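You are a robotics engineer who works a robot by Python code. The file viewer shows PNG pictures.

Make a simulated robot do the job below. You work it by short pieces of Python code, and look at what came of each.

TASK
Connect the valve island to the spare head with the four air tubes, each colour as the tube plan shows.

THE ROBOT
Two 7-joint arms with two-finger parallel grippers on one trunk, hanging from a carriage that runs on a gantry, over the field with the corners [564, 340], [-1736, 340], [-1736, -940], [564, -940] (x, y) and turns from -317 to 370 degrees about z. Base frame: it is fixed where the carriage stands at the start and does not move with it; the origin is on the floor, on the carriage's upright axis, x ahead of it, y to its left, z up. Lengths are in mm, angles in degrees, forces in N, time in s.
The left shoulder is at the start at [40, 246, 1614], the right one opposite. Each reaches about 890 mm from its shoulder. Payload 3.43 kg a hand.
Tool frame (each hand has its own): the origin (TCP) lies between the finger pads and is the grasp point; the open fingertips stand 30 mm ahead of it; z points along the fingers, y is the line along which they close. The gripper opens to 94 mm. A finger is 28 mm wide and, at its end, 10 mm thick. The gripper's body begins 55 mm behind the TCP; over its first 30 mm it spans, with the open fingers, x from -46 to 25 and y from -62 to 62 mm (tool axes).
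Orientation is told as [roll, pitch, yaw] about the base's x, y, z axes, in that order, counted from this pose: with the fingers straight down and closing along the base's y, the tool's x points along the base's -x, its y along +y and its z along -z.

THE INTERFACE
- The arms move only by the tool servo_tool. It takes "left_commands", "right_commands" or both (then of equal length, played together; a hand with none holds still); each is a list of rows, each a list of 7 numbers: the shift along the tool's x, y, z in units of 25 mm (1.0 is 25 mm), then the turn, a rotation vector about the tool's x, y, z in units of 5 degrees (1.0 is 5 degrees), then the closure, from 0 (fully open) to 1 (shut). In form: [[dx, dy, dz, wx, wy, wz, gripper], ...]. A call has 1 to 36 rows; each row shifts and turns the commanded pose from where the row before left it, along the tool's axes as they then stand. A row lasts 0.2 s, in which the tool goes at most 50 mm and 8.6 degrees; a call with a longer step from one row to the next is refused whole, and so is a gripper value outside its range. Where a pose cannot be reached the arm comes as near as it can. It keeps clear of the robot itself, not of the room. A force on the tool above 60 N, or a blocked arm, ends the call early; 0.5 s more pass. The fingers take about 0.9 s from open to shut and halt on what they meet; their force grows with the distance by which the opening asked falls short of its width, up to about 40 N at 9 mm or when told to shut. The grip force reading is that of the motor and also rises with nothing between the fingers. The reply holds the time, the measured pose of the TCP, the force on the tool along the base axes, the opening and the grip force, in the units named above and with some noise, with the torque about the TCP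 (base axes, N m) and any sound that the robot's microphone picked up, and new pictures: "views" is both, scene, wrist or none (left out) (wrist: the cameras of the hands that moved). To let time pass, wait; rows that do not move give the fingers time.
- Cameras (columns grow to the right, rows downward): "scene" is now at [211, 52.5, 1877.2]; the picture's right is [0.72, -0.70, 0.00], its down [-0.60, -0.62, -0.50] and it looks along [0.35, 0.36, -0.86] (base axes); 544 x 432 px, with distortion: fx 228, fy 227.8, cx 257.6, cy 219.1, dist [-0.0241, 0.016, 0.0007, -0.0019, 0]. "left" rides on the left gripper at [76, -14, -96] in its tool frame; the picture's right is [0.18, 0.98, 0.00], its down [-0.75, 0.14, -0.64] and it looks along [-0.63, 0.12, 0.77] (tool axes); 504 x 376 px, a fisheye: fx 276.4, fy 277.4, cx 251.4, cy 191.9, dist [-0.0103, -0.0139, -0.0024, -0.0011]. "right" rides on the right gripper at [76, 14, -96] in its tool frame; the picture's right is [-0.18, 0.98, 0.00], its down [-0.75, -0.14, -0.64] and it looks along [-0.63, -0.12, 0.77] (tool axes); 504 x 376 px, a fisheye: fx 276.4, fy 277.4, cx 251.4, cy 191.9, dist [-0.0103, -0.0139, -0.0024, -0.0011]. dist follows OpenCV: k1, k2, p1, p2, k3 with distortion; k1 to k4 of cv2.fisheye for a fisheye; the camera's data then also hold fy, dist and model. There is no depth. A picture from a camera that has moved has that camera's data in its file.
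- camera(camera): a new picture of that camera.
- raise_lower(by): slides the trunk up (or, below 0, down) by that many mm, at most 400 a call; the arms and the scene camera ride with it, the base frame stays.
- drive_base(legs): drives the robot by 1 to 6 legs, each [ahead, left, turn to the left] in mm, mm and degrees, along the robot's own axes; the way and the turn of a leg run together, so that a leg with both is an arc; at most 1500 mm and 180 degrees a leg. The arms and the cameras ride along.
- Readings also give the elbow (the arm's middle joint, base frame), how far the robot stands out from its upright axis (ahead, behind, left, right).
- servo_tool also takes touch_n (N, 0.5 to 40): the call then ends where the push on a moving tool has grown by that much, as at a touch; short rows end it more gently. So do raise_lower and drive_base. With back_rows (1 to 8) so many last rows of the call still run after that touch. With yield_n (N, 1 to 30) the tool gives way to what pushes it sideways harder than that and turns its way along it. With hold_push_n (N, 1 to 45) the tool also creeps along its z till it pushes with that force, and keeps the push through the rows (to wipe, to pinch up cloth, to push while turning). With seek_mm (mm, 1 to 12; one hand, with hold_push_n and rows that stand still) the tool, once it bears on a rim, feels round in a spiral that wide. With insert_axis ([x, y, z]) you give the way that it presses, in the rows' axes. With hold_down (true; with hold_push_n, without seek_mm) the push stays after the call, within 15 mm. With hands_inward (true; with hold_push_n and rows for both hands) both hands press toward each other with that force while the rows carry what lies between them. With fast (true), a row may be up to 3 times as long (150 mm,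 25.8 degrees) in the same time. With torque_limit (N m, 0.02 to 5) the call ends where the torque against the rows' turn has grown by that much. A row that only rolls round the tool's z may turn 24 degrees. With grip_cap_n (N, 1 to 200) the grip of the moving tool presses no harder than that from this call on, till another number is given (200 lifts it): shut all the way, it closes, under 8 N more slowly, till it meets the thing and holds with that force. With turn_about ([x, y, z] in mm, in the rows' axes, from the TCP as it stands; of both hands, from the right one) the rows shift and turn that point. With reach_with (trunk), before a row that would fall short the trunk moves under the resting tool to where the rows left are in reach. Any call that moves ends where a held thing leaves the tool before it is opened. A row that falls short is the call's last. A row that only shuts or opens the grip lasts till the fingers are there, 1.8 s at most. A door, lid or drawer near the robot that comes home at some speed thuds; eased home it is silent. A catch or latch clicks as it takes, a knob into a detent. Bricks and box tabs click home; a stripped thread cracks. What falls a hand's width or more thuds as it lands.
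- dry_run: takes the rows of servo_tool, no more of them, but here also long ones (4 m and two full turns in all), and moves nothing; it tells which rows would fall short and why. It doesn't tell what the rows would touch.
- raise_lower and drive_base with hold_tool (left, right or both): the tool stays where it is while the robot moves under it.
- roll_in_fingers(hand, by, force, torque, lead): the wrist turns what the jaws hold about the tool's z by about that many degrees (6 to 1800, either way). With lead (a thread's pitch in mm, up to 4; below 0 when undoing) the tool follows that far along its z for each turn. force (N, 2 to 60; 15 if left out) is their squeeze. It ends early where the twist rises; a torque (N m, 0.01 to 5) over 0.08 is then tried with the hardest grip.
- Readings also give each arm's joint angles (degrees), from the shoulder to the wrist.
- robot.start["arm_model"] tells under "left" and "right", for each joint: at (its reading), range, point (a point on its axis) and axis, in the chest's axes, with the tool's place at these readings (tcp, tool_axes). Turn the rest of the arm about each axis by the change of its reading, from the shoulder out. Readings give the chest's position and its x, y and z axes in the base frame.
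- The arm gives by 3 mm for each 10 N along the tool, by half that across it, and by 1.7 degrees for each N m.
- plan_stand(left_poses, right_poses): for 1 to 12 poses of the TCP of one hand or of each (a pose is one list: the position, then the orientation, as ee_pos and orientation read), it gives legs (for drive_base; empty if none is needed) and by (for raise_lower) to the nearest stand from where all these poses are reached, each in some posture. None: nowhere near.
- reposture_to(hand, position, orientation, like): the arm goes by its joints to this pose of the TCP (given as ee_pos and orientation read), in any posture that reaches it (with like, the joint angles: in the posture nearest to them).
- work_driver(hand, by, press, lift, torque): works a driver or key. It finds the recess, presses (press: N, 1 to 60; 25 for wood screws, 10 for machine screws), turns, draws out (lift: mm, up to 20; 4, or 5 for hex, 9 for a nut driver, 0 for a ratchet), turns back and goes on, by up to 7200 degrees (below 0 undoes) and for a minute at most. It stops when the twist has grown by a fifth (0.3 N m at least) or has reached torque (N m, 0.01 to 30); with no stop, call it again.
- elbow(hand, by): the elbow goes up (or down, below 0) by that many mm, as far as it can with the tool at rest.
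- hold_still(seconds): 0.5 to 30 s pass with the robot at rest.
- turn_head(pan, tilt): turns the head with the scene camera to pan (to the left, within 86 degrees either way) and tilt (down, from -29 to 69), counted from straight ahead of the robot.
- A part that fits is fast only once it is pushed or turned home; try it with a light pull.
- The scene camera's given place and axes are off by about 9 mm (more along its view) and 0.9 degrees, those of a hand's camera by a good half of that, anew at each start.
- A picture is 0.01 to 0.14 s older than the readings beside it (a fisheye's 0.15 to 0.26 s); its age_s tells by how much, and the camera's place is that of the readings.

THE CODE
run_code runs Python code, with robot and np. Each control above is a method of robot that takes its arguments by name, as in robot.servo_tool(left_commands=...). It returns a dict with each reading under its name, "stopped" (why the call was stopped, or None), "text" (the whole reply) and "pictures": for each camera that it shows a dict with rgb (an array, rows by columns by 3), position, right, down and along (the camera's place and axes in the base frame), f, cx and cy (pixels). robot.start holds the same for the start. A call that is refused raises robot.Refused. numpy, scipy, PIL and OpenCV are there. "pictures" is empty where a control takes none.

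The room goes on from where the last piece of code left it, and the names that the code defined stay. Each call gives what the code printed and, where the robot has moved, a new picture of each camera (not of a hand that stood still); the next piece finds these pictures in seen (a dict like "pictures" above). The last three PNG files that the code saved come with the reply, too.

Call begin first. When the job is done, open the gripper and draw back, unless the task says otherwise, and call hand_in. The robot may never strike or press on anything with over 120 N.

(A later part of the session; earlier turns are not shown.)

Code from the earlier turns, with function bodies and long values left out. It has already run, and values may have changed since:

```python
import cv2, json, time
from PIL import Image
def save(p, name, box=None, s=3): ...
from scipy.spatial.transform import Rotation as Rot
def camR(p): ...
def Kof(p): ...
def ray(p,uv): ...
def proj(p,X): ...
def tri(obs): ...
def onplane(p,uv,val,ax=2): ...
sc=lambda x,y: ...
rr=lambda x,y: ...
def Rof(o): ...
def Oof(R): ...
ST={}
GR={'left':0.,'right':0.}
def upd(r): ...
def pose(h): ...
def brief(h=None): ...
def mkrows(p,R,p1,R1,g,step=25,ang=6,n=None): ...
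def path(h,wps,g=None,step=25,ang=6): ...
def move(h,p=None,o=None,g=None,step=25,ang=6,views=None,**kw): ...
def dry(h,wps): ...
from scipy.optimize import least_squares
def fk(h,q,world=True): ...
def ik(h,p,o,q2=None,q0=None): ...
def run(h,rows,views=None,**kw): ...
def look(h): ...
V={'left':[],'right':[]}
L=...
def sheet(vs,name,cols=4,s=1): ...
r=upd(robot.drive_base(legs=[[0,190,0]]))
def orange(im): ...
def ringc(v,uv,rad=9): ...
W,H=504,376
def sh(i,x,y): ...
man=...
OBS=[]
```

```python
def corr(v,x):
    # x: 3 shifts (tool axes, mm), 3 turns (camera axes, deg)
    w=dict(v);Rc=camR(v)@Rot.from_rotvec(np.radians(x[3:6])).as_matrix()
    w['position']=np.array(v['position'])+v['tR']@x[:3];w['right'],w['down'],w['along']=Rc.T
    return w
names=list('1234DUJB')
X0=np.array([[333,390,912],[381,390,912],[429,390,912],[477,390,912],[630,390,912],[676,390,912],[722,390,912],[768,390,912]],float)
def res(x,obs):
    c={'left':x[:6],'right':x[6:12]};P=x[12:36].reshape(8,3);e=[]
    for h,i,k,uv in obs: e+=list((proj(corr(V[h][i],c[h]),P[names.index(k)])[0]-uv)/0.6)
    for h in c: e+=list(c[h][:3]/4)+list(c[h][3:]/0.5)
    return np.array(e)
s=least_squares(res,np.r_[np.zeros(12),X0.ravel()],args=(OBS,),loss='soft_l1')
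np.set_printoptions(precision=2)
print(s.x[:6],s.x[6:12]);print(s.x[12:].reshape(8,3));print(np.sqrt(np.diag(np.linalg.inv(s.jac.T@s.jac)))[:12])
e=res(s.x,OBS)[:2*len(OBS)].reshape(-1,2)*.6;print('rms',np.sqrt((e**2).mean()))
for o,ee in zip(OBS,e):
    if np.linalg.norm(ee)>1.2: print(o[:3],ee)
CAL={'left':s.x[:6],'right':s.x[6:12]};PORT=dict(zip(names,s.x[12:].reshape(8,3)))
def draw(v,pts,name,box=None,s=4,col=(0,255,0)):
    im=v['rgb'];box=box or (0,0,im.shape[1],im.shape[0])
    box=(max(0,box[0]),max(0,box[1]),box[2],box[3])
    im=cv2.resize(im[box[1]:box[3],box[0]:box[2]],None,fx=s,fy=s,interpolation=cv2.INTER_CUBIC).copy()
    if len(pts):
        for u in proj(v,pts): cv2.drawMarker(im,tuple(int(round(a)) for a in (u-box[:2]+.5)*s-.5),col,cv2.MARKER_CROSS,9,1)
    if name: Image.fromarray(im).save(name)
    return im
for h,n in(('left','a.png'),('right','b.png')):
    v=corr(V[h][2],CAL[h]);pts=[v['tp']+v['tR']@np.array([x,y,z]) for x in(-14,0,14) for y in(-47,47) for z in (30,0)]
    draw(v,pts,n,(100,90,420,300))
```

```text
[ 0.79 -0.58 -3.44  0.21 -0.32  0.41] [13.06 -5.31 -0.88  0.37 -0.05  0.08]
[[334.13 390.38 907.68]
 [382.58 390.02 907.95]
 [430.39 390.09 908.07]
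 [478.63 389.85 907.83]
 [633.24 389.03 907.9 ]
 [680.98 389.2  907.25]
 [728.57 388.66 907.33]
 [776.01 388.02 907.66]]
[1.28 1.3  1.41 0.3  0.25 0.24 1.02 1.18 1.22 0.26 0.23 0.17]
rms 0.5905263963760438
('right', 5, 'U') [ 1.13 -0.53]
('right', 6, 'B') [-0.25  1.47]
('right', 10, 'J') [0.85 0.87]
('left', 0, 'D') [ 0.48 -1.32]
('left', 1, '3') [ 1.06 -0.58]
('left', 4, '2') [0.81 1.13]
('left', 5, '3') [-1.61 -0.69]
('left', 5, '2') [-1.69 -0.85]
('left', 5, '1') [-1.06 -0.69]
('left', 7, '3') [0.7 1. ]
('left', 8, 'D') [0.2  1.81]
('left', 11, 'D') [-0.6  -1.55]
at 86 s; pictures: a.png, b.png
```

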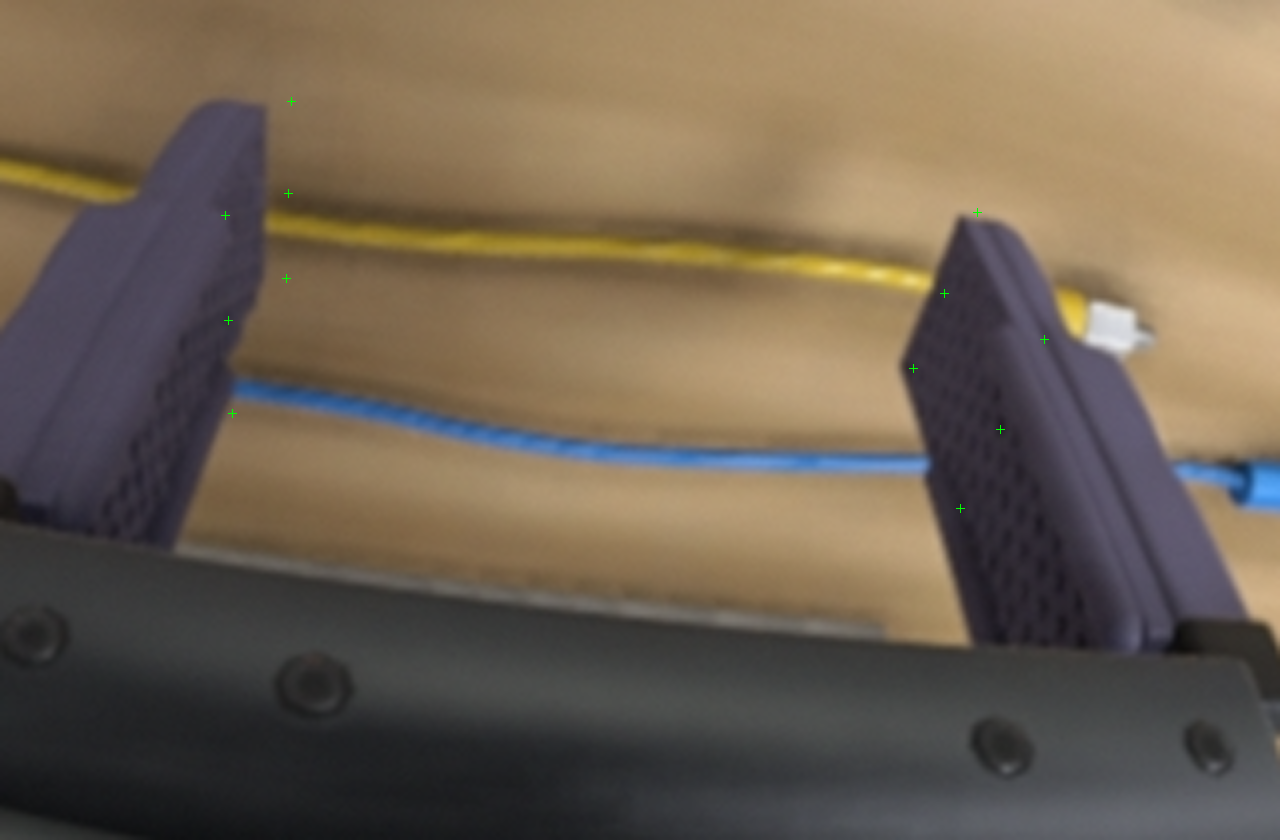

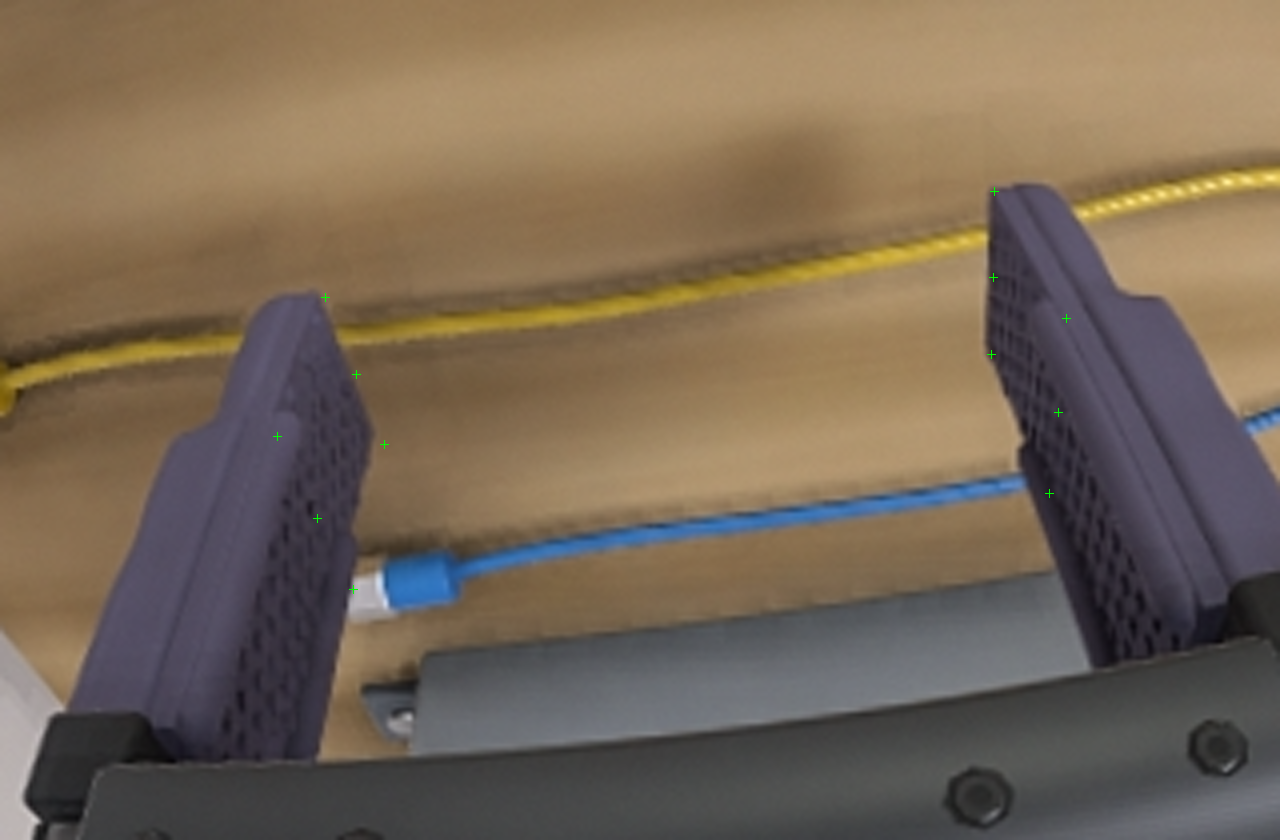

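```python
z4=lambda x,y:np.array([100+(x+.5)/4-.5,90+(y+.5)/4-.5])
FT={'left':[((1,-1),z4(266,104)),((-1,-1),z4(261,285)),((1,1),z4(962,216)),((-1,1),z4(900,367))],
    'right':[((1,-1),z4(317,291)),((-1,-1),z4(375,432)),((1,1),z4(991,189)),((-1,1),z4(987,350))]}
SCR={'left':[z4(33,633),z4(314,684),z4(1002,746),z4(1210,746)],'right':[np.array([136.5,303.5]),np.array([189,304.]),z4(980,796),z4(1218,747)]}
def res2(x):
    e=list(res(x[:36],OBS));c={'left':x[:6],'right':x[6:12]}
    hw,hy,hz=x[36:39];s1,s2=x[39:42],x[42:45]
    for h in c:
        v=corr(V[h][2],c[h])
        for (a,b),uv in FT[h]: e+=list((proj(v,v['tp']+v['tR']@np.array([a*hw,b*hy,hz]))[0]-uv)/0.6)
        for P,uv in zip([s1*[1,-1,1],s2*[1,-1,1],s2,s1],SCR[h]): e+=list((proj(v,v['tp']+v['tR']@P)[0]-uv)/0.8)
    e+=[(hw-14)/1,(hy-47)/0.7,(hz-30)/0.7]
    return np.array(e)
s2=least_squares(res2,np.r_[s.x,14,47,30,20,45,-60,20,25,-60],loss='soft_l1')
print(s2.x[:6],s2.x[6:12]);print(s2.x[12:36].reshape(8,3));print(s2.x[36:]);print(np.sqrt(np.diag(np.linalg.inv(s2.jac.T@s2.jac)))[:12])
e=res2(s2.x);print('rms',np.sqrt((e[:2*len(OBS)]**2).mean())*.6);print(e[2*len(OBS)+12:])
```

```text
[ 1.62  2.59 -3.3   0.17 -0.52  0.38] [12.62 -4.69 -1.7   0.36  0.01 -0.24]
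[[331.69 390.09 907.46]
 [380.14 389.77 907.81]
 [428.04 389.36 908.11]
 [476.5  390.01 907.19]
 [632.03 389.59 907.76]
 [680.01 389.42 908.  ]
 [727.6  389.01 908.23]
 [774.96 388.35 908.81]]
[ 13.77  47.6   30.08  24.83  38.49 -63.64  24.68  21.15 -63.59]
[0.66 0.53 0.76 0.2  0.18 0.12 0.7  0.39 0.77 0.22 0.14 0.11]
rms 0.6461562679412978
[ 0.21  0.13  1.7  -2.96  0.01 -0.7   0.1   0.76  0.17  0.13 -0.24  0.03
 -0.01 -0.09  0.07  0.12  0.21  0.42  0.18  1.88  0.27 -0.01  0.52 -0.29
 -0.02  0.13 -0.07 -0.04 -0.32  0.1   0.07 -0.39 -0.23  0.85  0.11]
at 86 s; pictures: none, as the robot has not moved
```

```python
CAL={'left':s2.x[:6],'right':s2.x[6:12]};PORT=dict(zip(names,s2.x[12:36].reshape(8,3)))
def look(h):
    upd(robot.hold_still(seconds=0.5))
    c=dict(robot.camera(camera=h)['pictures'][h]);c['tp'],c['tR']=pose(h);c['h']=h
    return corr(c,CAL[h])
_run=run
def run(h,rows,views=None,**kw):
    # the right arm goes in short calls, with its elbow watched against the side wall (x 955)
    if h!='right' or kw: return _run(h,rows,views,**kw)
    for i in range(0,len(rows),4):
        r=_run(h,rows[i:i+4])
        if ST['right_elbow'][0]>810: raise RuntimeError('right elbow near wall %s'%ST['right_elbow'])
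    return r
def gw(w): return float(np.clip(1-w/94,0,1))
v0=look('left')
print(onplane(v0,(255,120),866))
move('left',[225,300,980],[0,0,135]);v1=look('left');brief('left')
move('left',[225,315,945],[0,0,180]);v2=look('left');brief('left')
draw(v0,[],'a.png',(130,40,330,160),6);draw(v1,[],'b.png',(130,60,370,240),5);draw(v2,[],'c.png',(130,60,370,240),5)
```

```text
[206.58 319.66 866.  ]
left [224.6, 300.9, 979.3] [0.0, -0.2, 135.1] F [-0.6, -0.8, 0.4] T [0.0, 0.01, -0.01] w 93.9 0.1 el [85.4, -32.3, 1189.0] q [-8.7, 3.1, -20.2, 101.1, -9.8, -91.8, 75.4]
left [226.4, 315.2, 945.3] [0.2, 0.0, 179.8] F [0.4, -0.6, -0.4] T [-0.01, -0.01, 0.0] w 93.9 0.0 el [96.4, -16.4, 1189.0] q [-5.8, 1.8, -23.8, 92.7, 12.1, -86.9, 101.8]
at 91 s; pictures: scene, left, a.png, b.png, c.png
```

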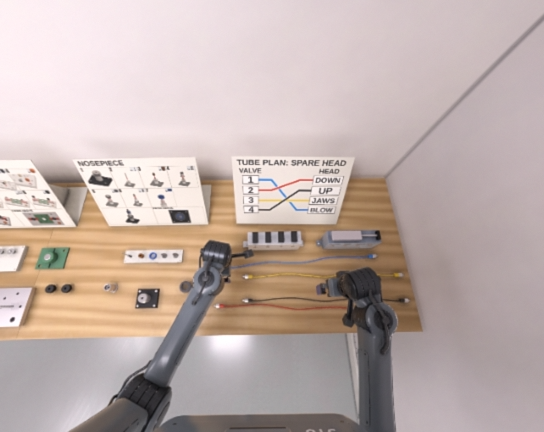

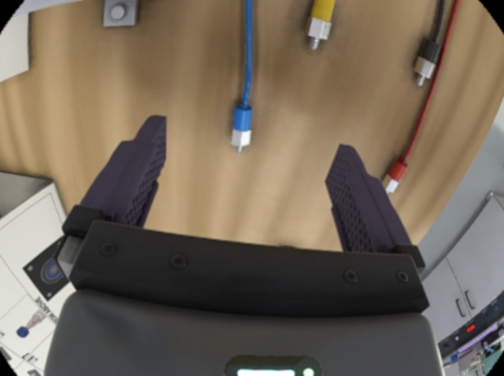

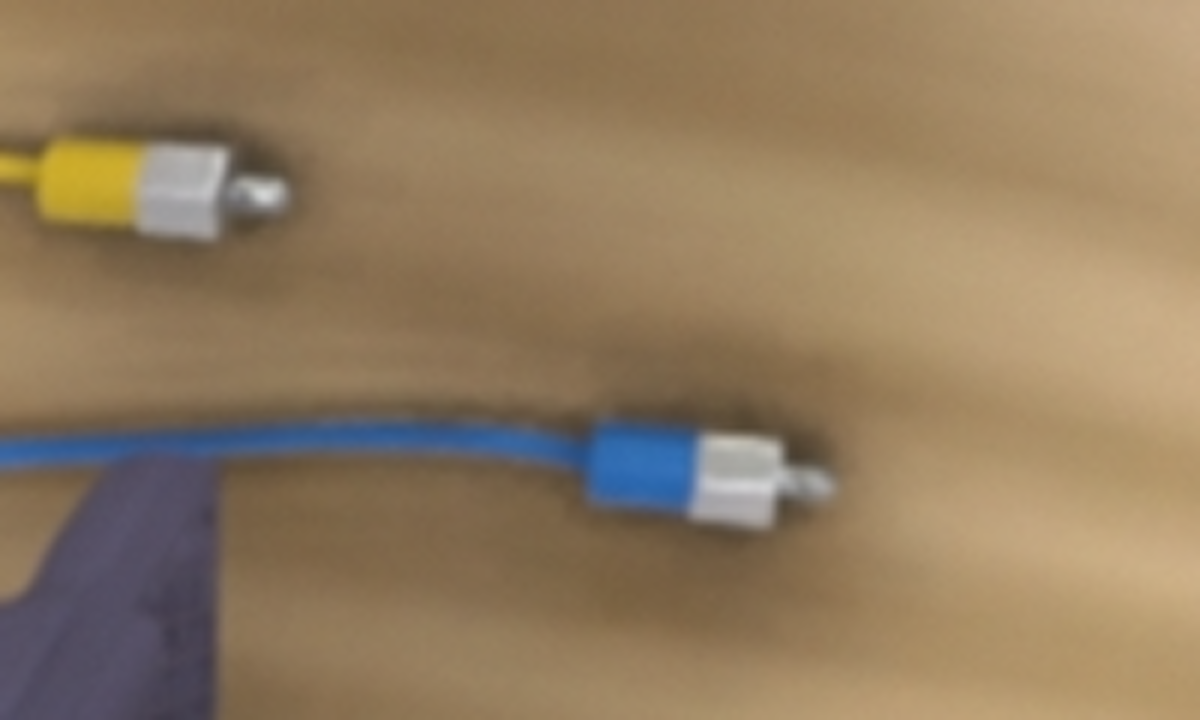

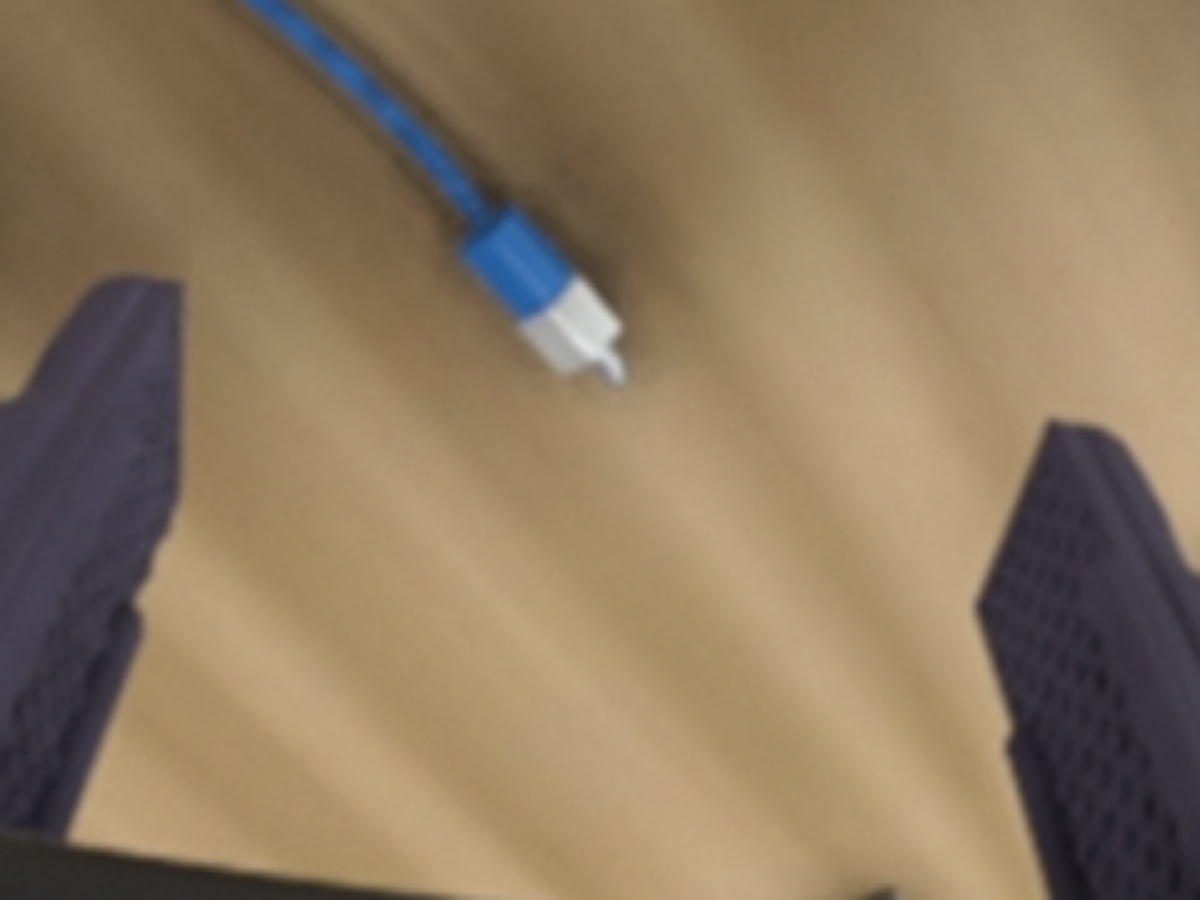

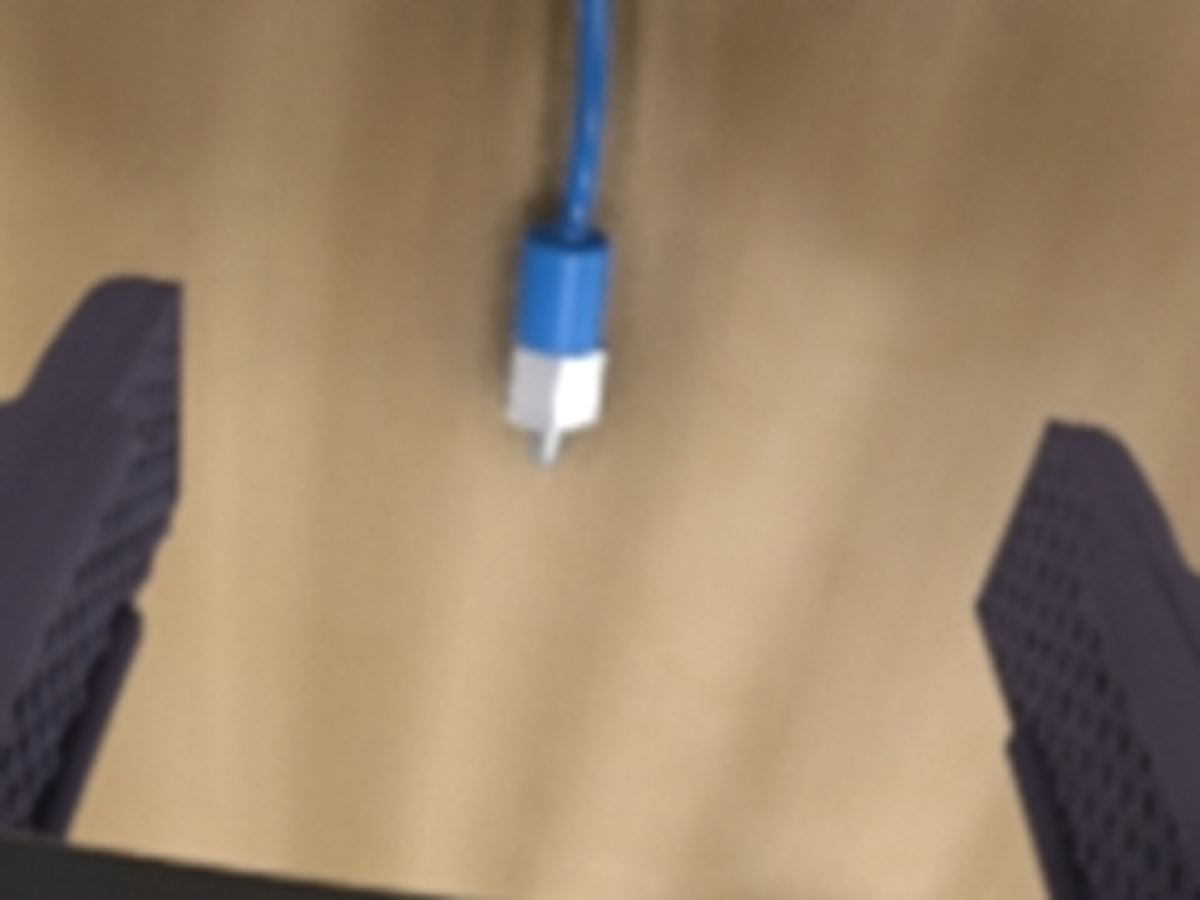

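```python
def zz(box,s): return lambda x,y:np.array([box[0]+(x+.5)/s-.5,box[1]+(y+.5)/s-.5])
A=zz((130,40),6);B=zz((130,60),5)
tip,e1=tri([(v0,A(836,488)),(v1,B(618,378)),(v2,B(544,460))])
rear,e2=tri([(v0,A(590,460)),(v1,B(487,228)),(v2,B(568,241))])
mid,e3=tri([(v0,A(695,474)),(v1,B(550,298)),(v2,B(558,346))])
fr,e4=tri([(v0,A(778,483)),(v1,B(594,354)),(v2,B(552,416))])
print(tip,e1,fr,e4,mid,e3,rear,e2)
print([np.linalg.norm(rear-a) for a in(mid,fr,tip)])
print('sleeve d',np.linalg.norm(onplane(v2,B(521,270),mid[2])-onplane(v2,B(607,275),mid[2])),'hex',np.linalg.norm(onplane(v2,B(508,390),mid[2])-onplane(v2,B(603,395),mid[2])),'stem',np.linalg.norm(onplane(v0,A(800,466),mid[2])-onplane(v0,A(797,504),mid[2])),'tube',np.linalg.norm(onplane(v2,B(577,60),mid[2])-onplane(v2,B(609,60),mid[2])))
save(V['right'][8],'a.png',(230,180,400,260),7)
```

```text
[194.35 318.8  863.86] [0.9, 0.9, 0.4] [202.95 318.66 866.33] [0.3, 0.3, 0.5] [215.4  319.13 866.48] [0.4, 0.6, 0.3] [231.33 320.22 865.05] [0.2, 0.4, 0.3]
[np.float64(16.02903114461594), np.float64(28.453972529020746), np.float64(37.0198556350816)]
sleeve d 12.012961647673983 hex 13.936873954215503 stem 6.41451417017224 tube 4.152590213193208
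at 91 s; pictures: a.png
```

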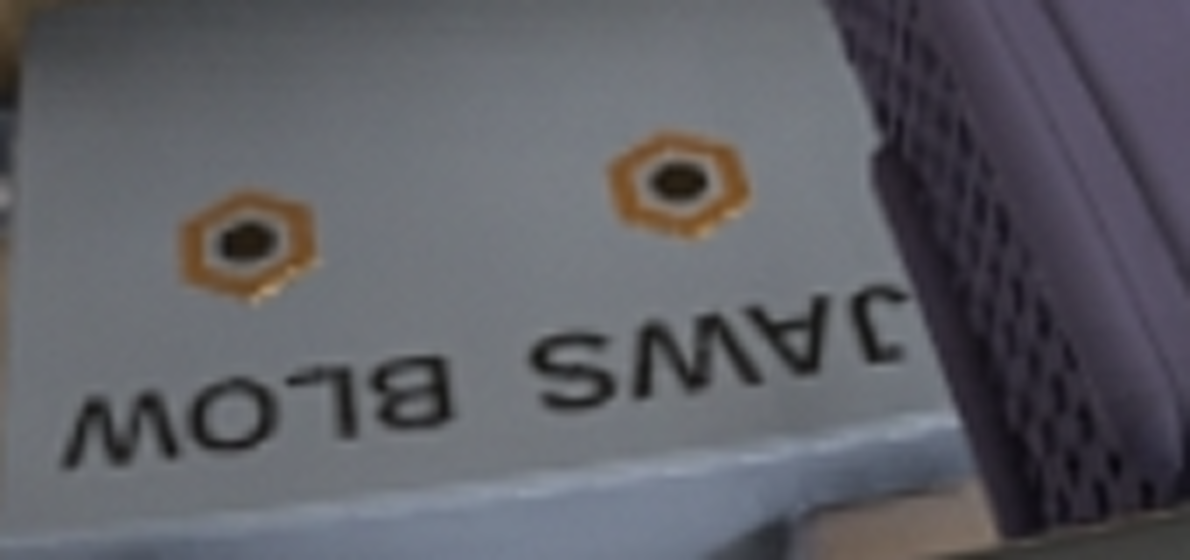

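```python
def fine(h,p,o,tol=0.5,n=3):
    for i in range(n):
        q,R=pose(h)
        if np.linalg.norm(q-p)<tol and Rot.from_matrix(R.T@Rof(o)).magnitude()<np.radians(.35): break
        run(h,path(h,[(p,o)],step=15,ang=4)+[[0,0,0,0,0,0,GR[h]]])
def grip(h,w,n=4,**kw):
    return _run(h,[[0,0,0,0,0,0,gw(w)]]*n,**kw)
g=np.array([220.3,319.5,0]);o=[0,0,182.2]
move('left',g+[0,0,915],o,g=gw(36));fine('left',g+[0,0,915],o);brief('left')
v=look('left');draw(v,[rear,mid,fr,tip],'a.png',(150,60,350,220),5)
r=move('left',g+[0,0,884],o,step=2,touch_n=3);brief('left')
v=look('left');draw(v,[rear,mid,fr,tip],'b.png',(150,60,350,220),5);brief('left')
```

```text
left [218.7, 320.5, 915.7] [0.1, 0.6, -177.5] F [-0.4, -0.7, -0.5] T [-0.03, -0.02, 0.0] w 35.9 0.1 el [107.2, -13.3, 1186.1] q [-5.4, -0.3, -20.4, 86.9, 12.0, -81.6, 101.1]
  >> stopped in row 15 (left hand): the force on the tool changed by as much as was asked; the commanded pose now lies on the row's line, as far along as the tool got
left [220.9, 318.6, 889.6] [0.1, 0.0, -178.1] F [0.2, -0.4, 0.2] T [0.02, 0.01, -0.01] w 35.9 0.0 el [110.3, -6.5, 1188.6] q [-4.5, -1.2, -20.1, 81.5, 11.9, -77.5, 100.7]
STOPPED stopped in row 15 (left hand): the force on the tool changed by as much as was asked; the commanded pose now lies on the row's line, as far along as the tool got
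left [220.9, 318.7, 889.6] [0.1, 0.0, -178.0] F [0.2, -0.7, 0.4] T [-0.02, 0.02, 0.0] w 35.9 0.1 el [110.3, -6.5, 1188.6] q [-4.5, -1.2, -20.1, 81.5, 11.8, -77.5, 100.7]
at 99 s; pictures: scene, left, a.png, b.png
```

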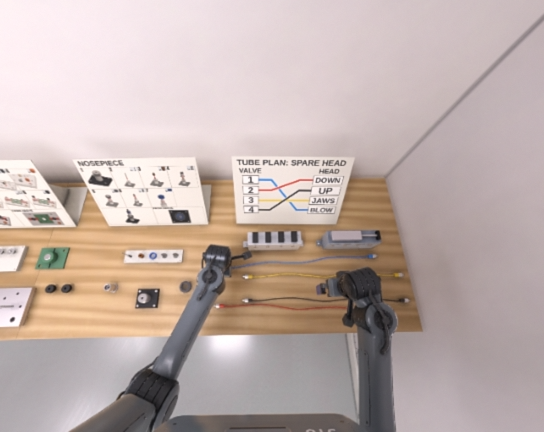

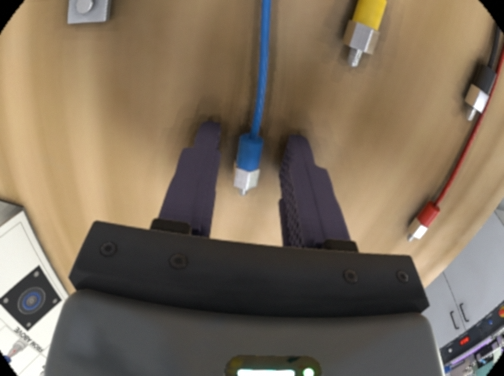

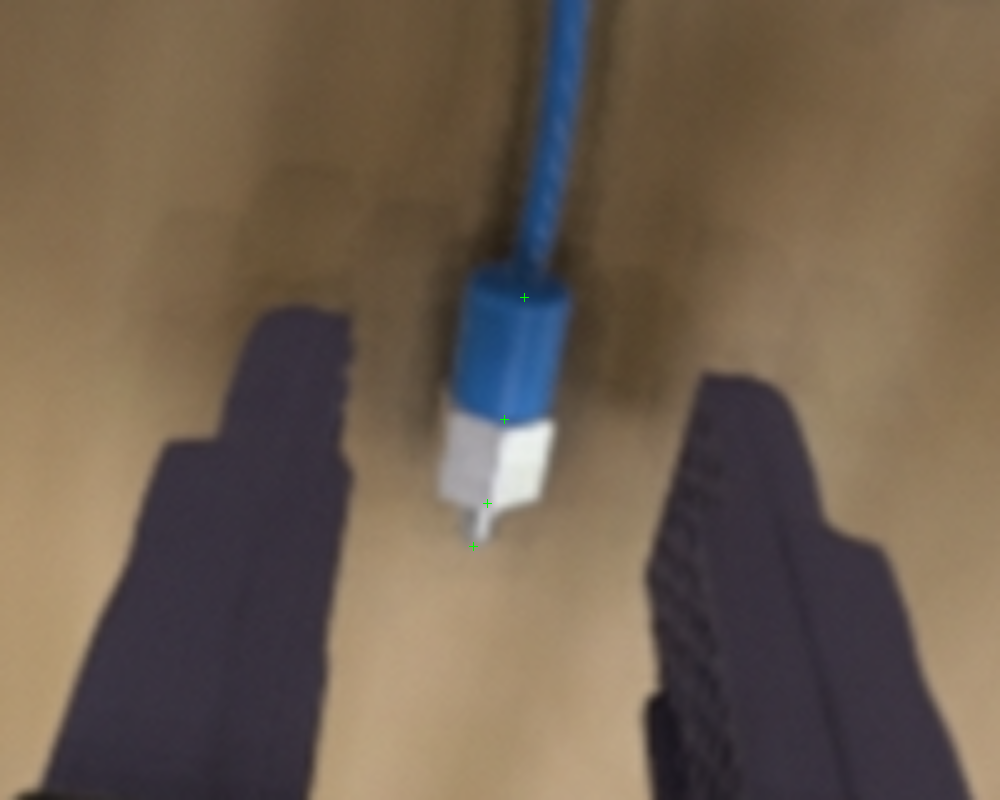

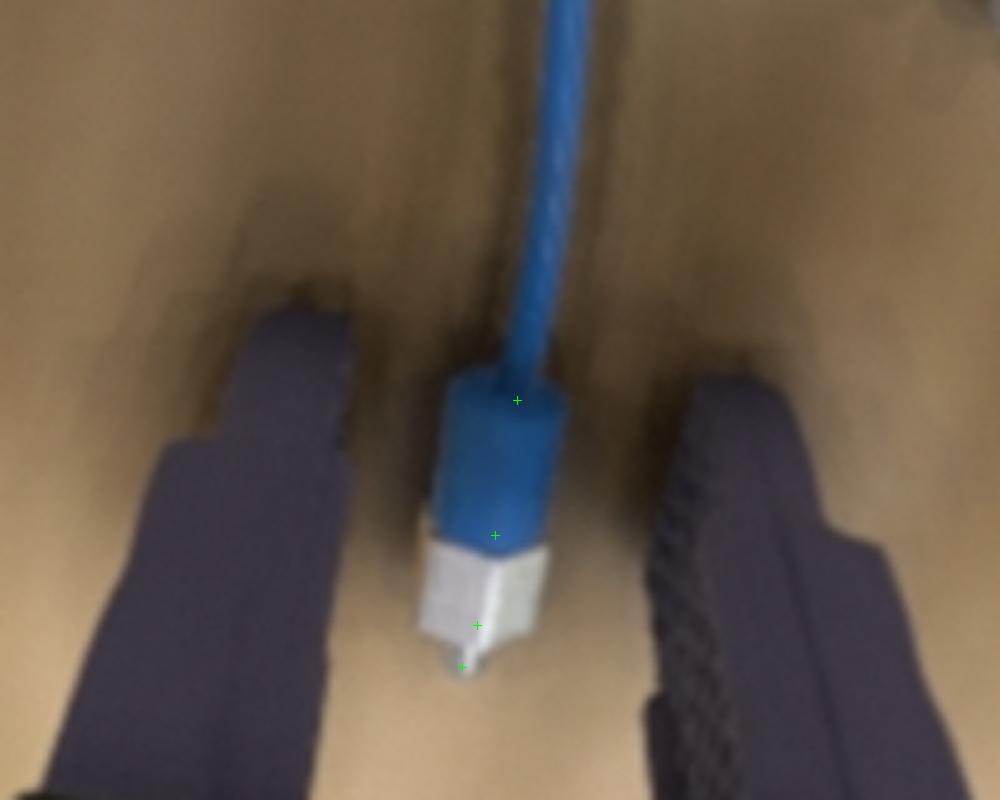

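```python
p,R=pose('left');move('left',p+[0,0,0.9]);grip('left',0,5);brief('left')
va=look('left');gp,gR=pose('left')
move('left',gp+[0,0,45],step=10);vb=look('left');brief('left')
plugT=np.array([gR.T@(a-gp) for a in(rear,mid,fr,tip)]);print(plugT)
draw(va,[rear,mid,fr,tip],'a.png',(190,100,310,220),8);draw(vb,vb['tp']+plugT@vb['tR'].T,'b.png',(190,100,310,220),8)
```

```text
left [222.0, 319.1, 890.4] [0.1, -0.4, -178.0] F [0.9, -0.2, -0.6] T [0.02, 0.02, -0.02] w 13.1 39.9 el [109.8, -2.9, 1189.7] q [-4.2, -0.9, -21.1, 81.4, 12.4, -77.7, 101.1]
left [219.4, 317.9, 936.8] [0.1, -0.4, -178.0] F [0.3, 0.6, 0.1] T [0.0, 0.01, -0.01] w 13.1 39.7 el [96.3, -15.8, 1184.8] q [-5.6, 1.5, -23.1, 91.0, 14.5, -85.3, 101.0]
[[  9.54  -0.84  25.29]
 [ -6.43  -0.31  23.96]
 [-18.89  -0.27  24.2 ]
 [-27.45  -0.71  26.73]]
at 103 s; pictures: scene, left, a.png, b.png
```

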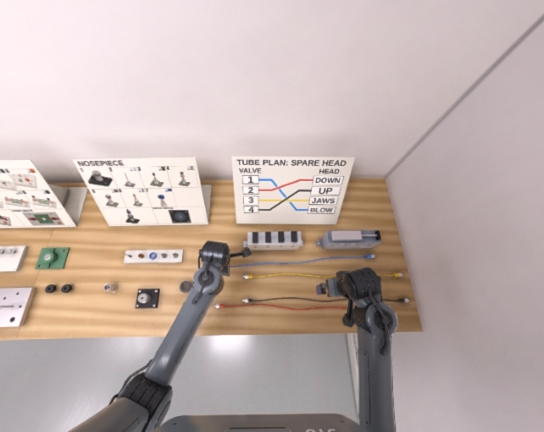

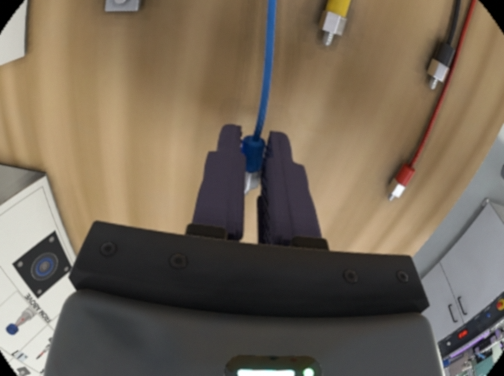

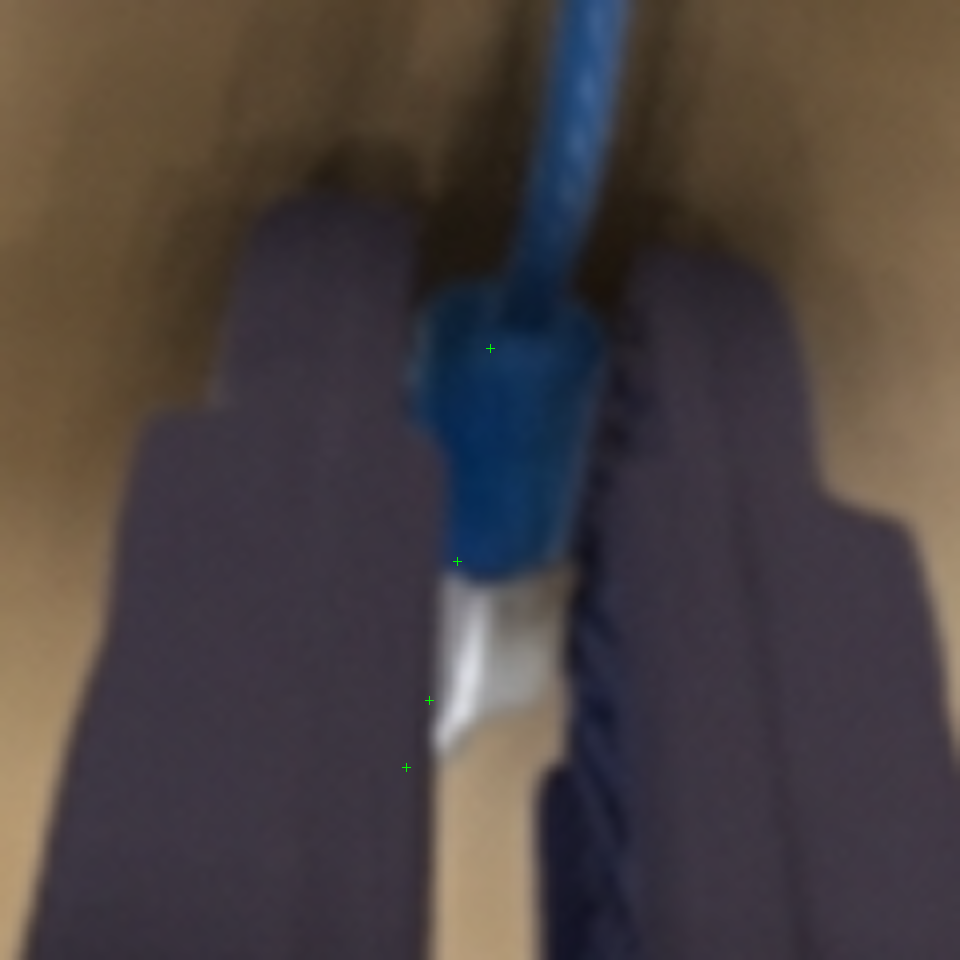

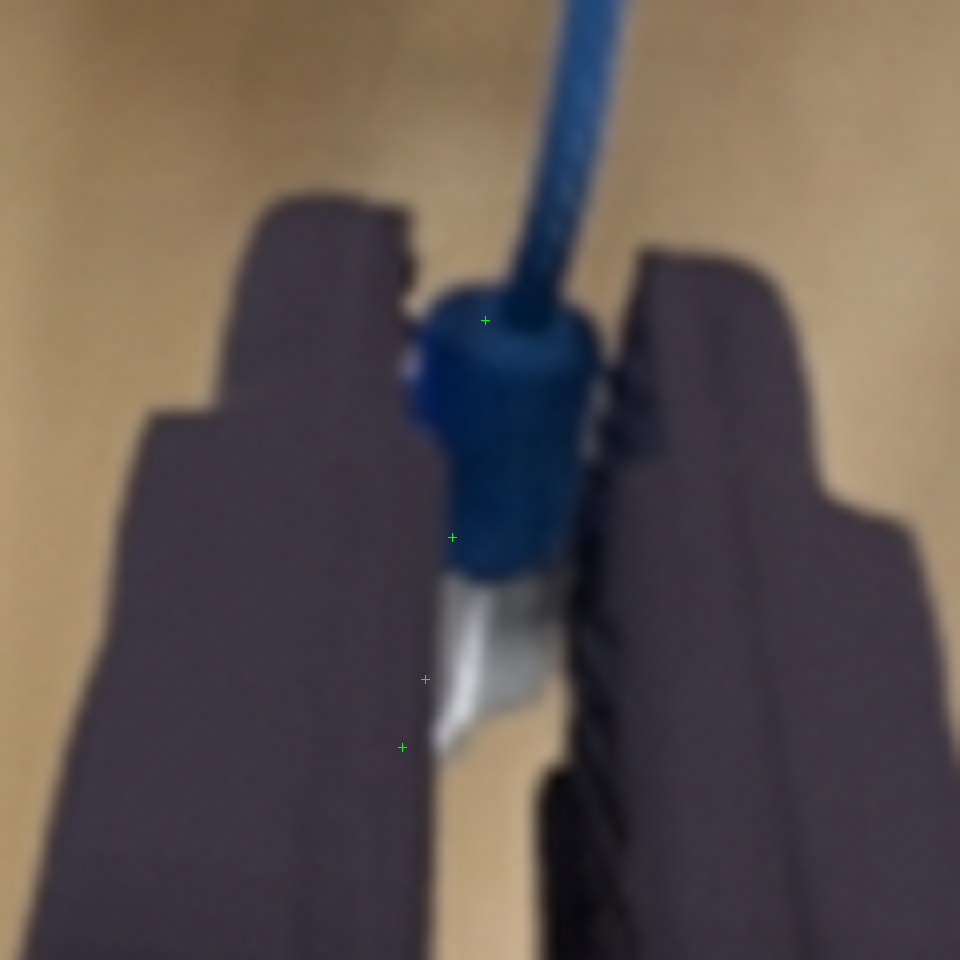

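```python
move('right',[560,330,1025],[0,-10,90]);w1=look('right');brief('right')
move('right',[660,330,1025],[0,-10,90]);w2=look('right');brief('right')
draw(w1,[],'a.png',(0,100,504,300),3);draw(w2,[],'b.png',(0,100,504,300),3)
```

```text
right [560.2, 329.8, 1023.4] [0.0, -10.0, 90.0] F [0.1, -0.2, -0.1] T [-0.02, -0.01, 0.03] w 94.0 0.0 el [589.7, -58.9, 1190.2] q [-13.2, 1.1, -0.8, 111.5, -20.7, -88.3, 21.7]
right [657.2, 332.2, 1023.5] [0.0, -9.9, 90.0] F [0.4, -0.1, 0.0] T [0.03, 0.01, 0.0] w 94.0 0.0 el [551.6, -41.2, 1189.4] q [-9.9, -7.4, 21.3, 110.1, -26.6, -88.8, 4.0]
at 108 s; pictures: scene, right, a.png, b.png
```

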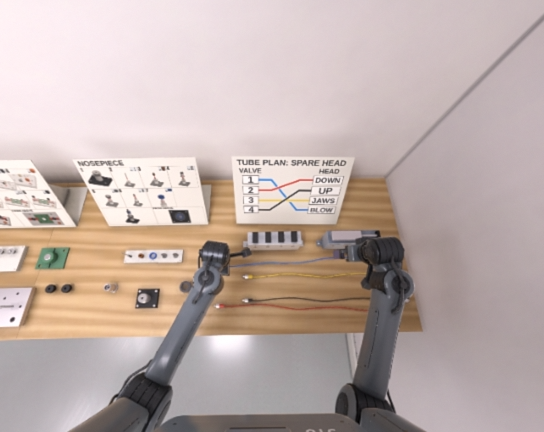

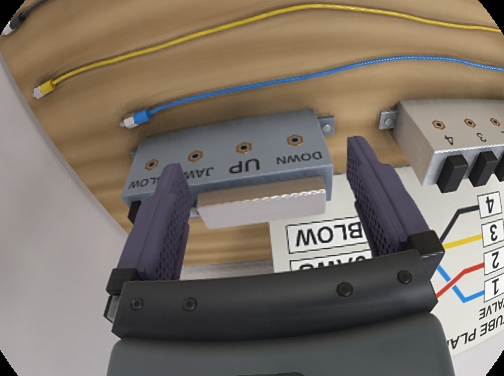

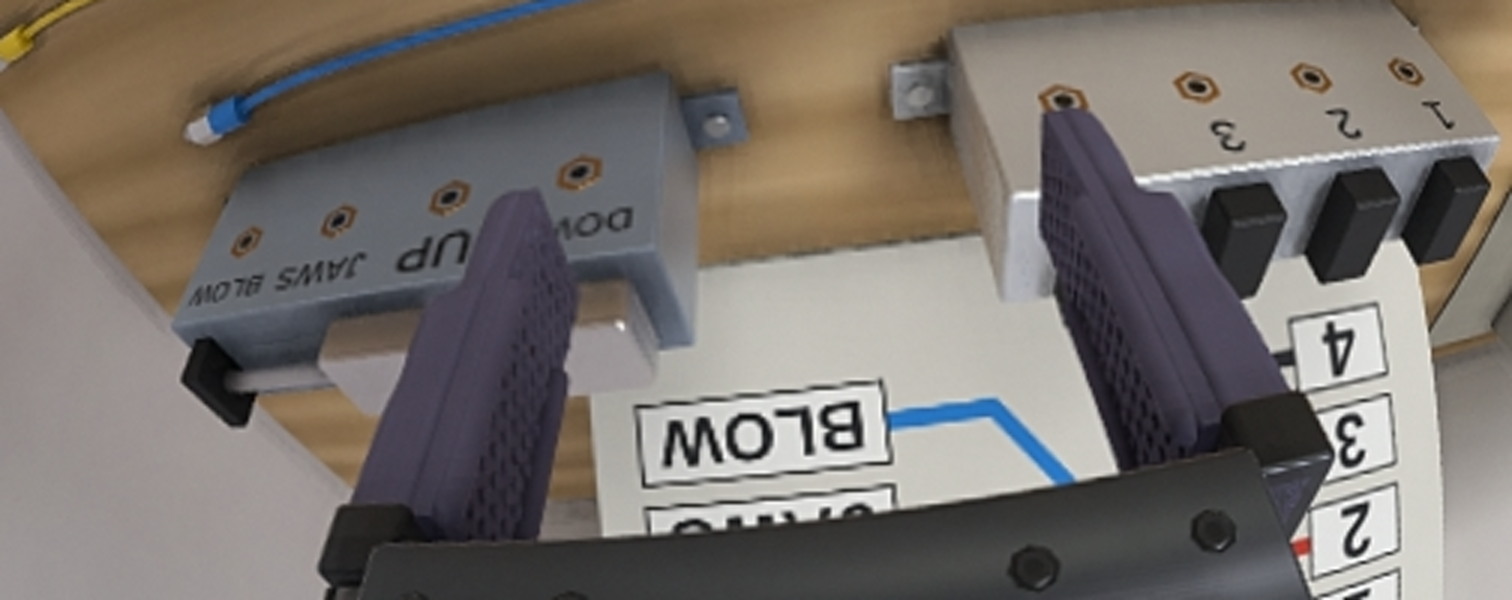

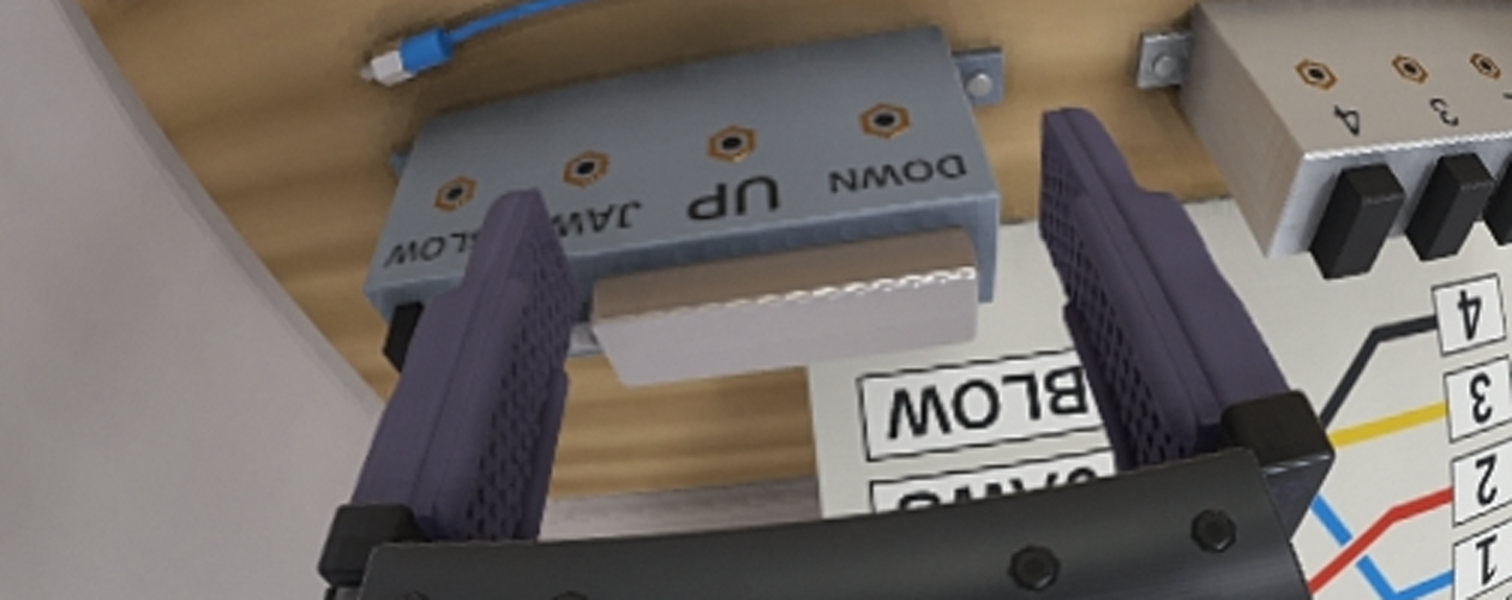

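```python
C=zz((0,100),3)
for n,a,b in[('isl top',(1010,195),(1305,155)),('coil3 top',(1228,220),(1432,192)),('head top L',(655,250),(997,195)),('head top R',(174,325),(364,292)),('cyl top',(622,325),(973,272)),('cyl top R',(320,360),(596,325)),('plate',(182,378),(384,350)),('D',(580,172),(884,120)),('U',(449,196),(731,143)),('J',(338,220),(585,167)),('B',(246,241),(455,193)),('3',(1197,87),(1409,68)),('2',(1311,78),(1485,65)),('blue rear',(243,108),(446,42)),('blue tip',(186,135),(362,73))]:
    print(n,*tri([(w1,C(*a)),(w2,C(*b))]))
move('right',[680,230,1000],[0,0,90])
run('left',path('left',[([255,305,940],[0,0,150]),([331.7,325,934],[0,0,90])],step=12,ang=4))
fine('left',np.array([331.7,337,932.3]),[0,0,90]);brief('left')
v=look('left');draw(v,list(v['tp']+plugT@v['tR'].T)+[PORT['1'],PORT['2']],'a.png',(170,100,330,260),6)
```

```text
isl top [502.96 391.63 943.35] [0.3, 0.3]
coil3 top [419.66 427.56 934.27] [1.1, 1.1]
head top L [605.38 394.15 941.82] [0.2, 0.2]
head top R [808.71 396.9  938.51] [0.5, 0.5]
cyl top [616.41 402.29 961.4 ] [0.0, 0.0]
cyl top R [723.22 401.23 961.68] [0.7, 0.7]
plate [796.91 402.27 960.59] [0.1, 0.1]
D [632.74 392.56 903.79] [0.2, 0.2]
U [681.37 391.93 904.2 ] [0.3, 0.3]
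J [730.   391.88 904.11] [0.0, 0.0]
B [778.49 392.04 904.15] [0.1, 0.1]
3 [426.53 392.27 904.36] [0.1, 0.1]
2 [378.69 391.85 904.98] [0.0, 0.0]
blue rear [778.32 357.96 860.94] [0.2, 0.2]
blue tip [816.76 360.86 861.17] [0.3, 0.3]
left [331.5, 335.9, 931.4] [0.0, -0.3, 90.3] F [0.6, -0.9, 0.7] T [-0.02, -0.01, 0.0] w 13.1 40.1 el [120.1, 57.7, 1193.5] q [7.1, -1.3, -33.3, 76.7, -21.0, -82.6, 54.6]
at 117 s; pictures: scene, right, left, a.png
```

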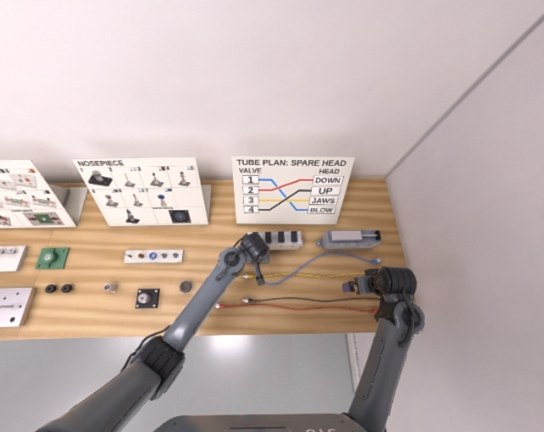

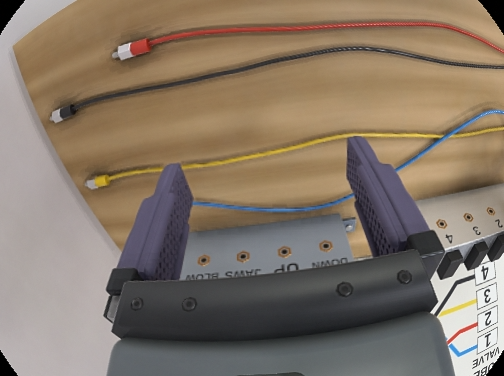

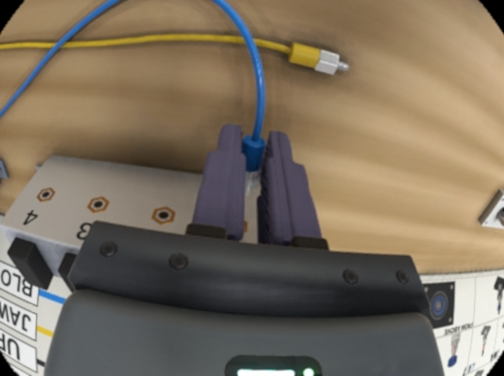

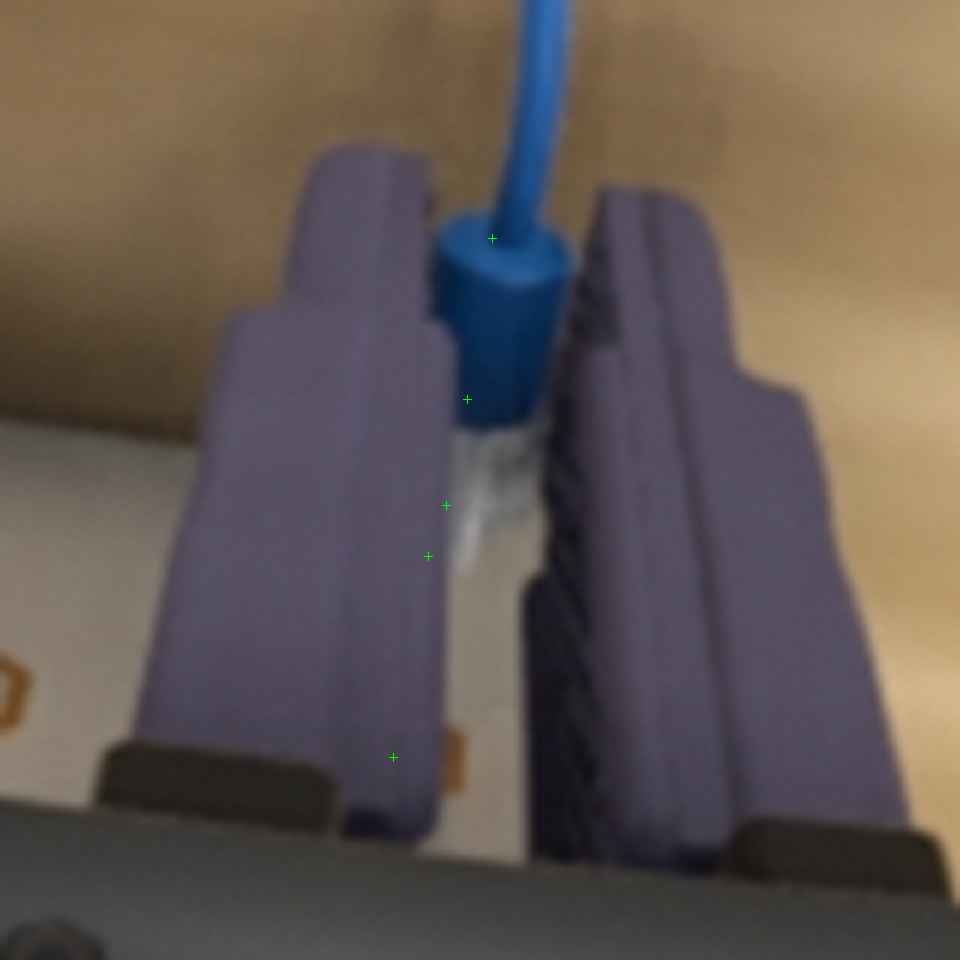

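```python
# regular port model
for i,k in enumerate('1234'): PORT[k]=np.array([332.0+48*i,390,907.6])
for i,k in enumerate('DUJB'): PORT[k]=np.array([631.6+48*i,390,907.6])
def intool(v,uv,z=24.7):
    o,d=ray(v,uv);o=v['tR'].T@(o-v['tp']);d=v['tR'].T@d
    return o+d*(z-o[2])/d[2]
def portfit(v,ks,rad=12,fixy=False):
    ob=[]
    for k in ks:
        u=proj(v,PORT[k])[0];c=ringc(v,u,rad);ob.append((k,c));print(k,u,c,onplane(v,c,390,1)-PORT[k])
    s=least_squares(lambda d:np.concatenate([proj(v,PORT[k]+d)[0]-c for k,c in ob]+[[d[1]*(10 if fixy else .3)]]),np.zeros(3))
    print('offset',s.x,'res',s.fun);return s.x
D=zz((170,100),6)
print('rear',intool(v,D(504,250)),'tip',intool(v,D(455,568)))
d=portfit(v,'234',14)
```

```text
rear [ 8.87  0.33 24.7 ] tip [-26.79   1.9   24.7 ]
2 [162.22 215.39] [163.12 215.27] [-0.56  0.   -0.23]
3 [ 97.33 204.47] [ 97.86 204.45] [-0.38  0.   -0.11]
4 [ 45.34 194.45] [ 45.53 194.58] [-0.27  0.    0.1 ]
offset [-0.67 -0.44  0.32] res [-0.06  0.15  0.    0.03  0.09 -0.17 -0.13]
at 117 s; pictures: none, as the robot has not moved
```

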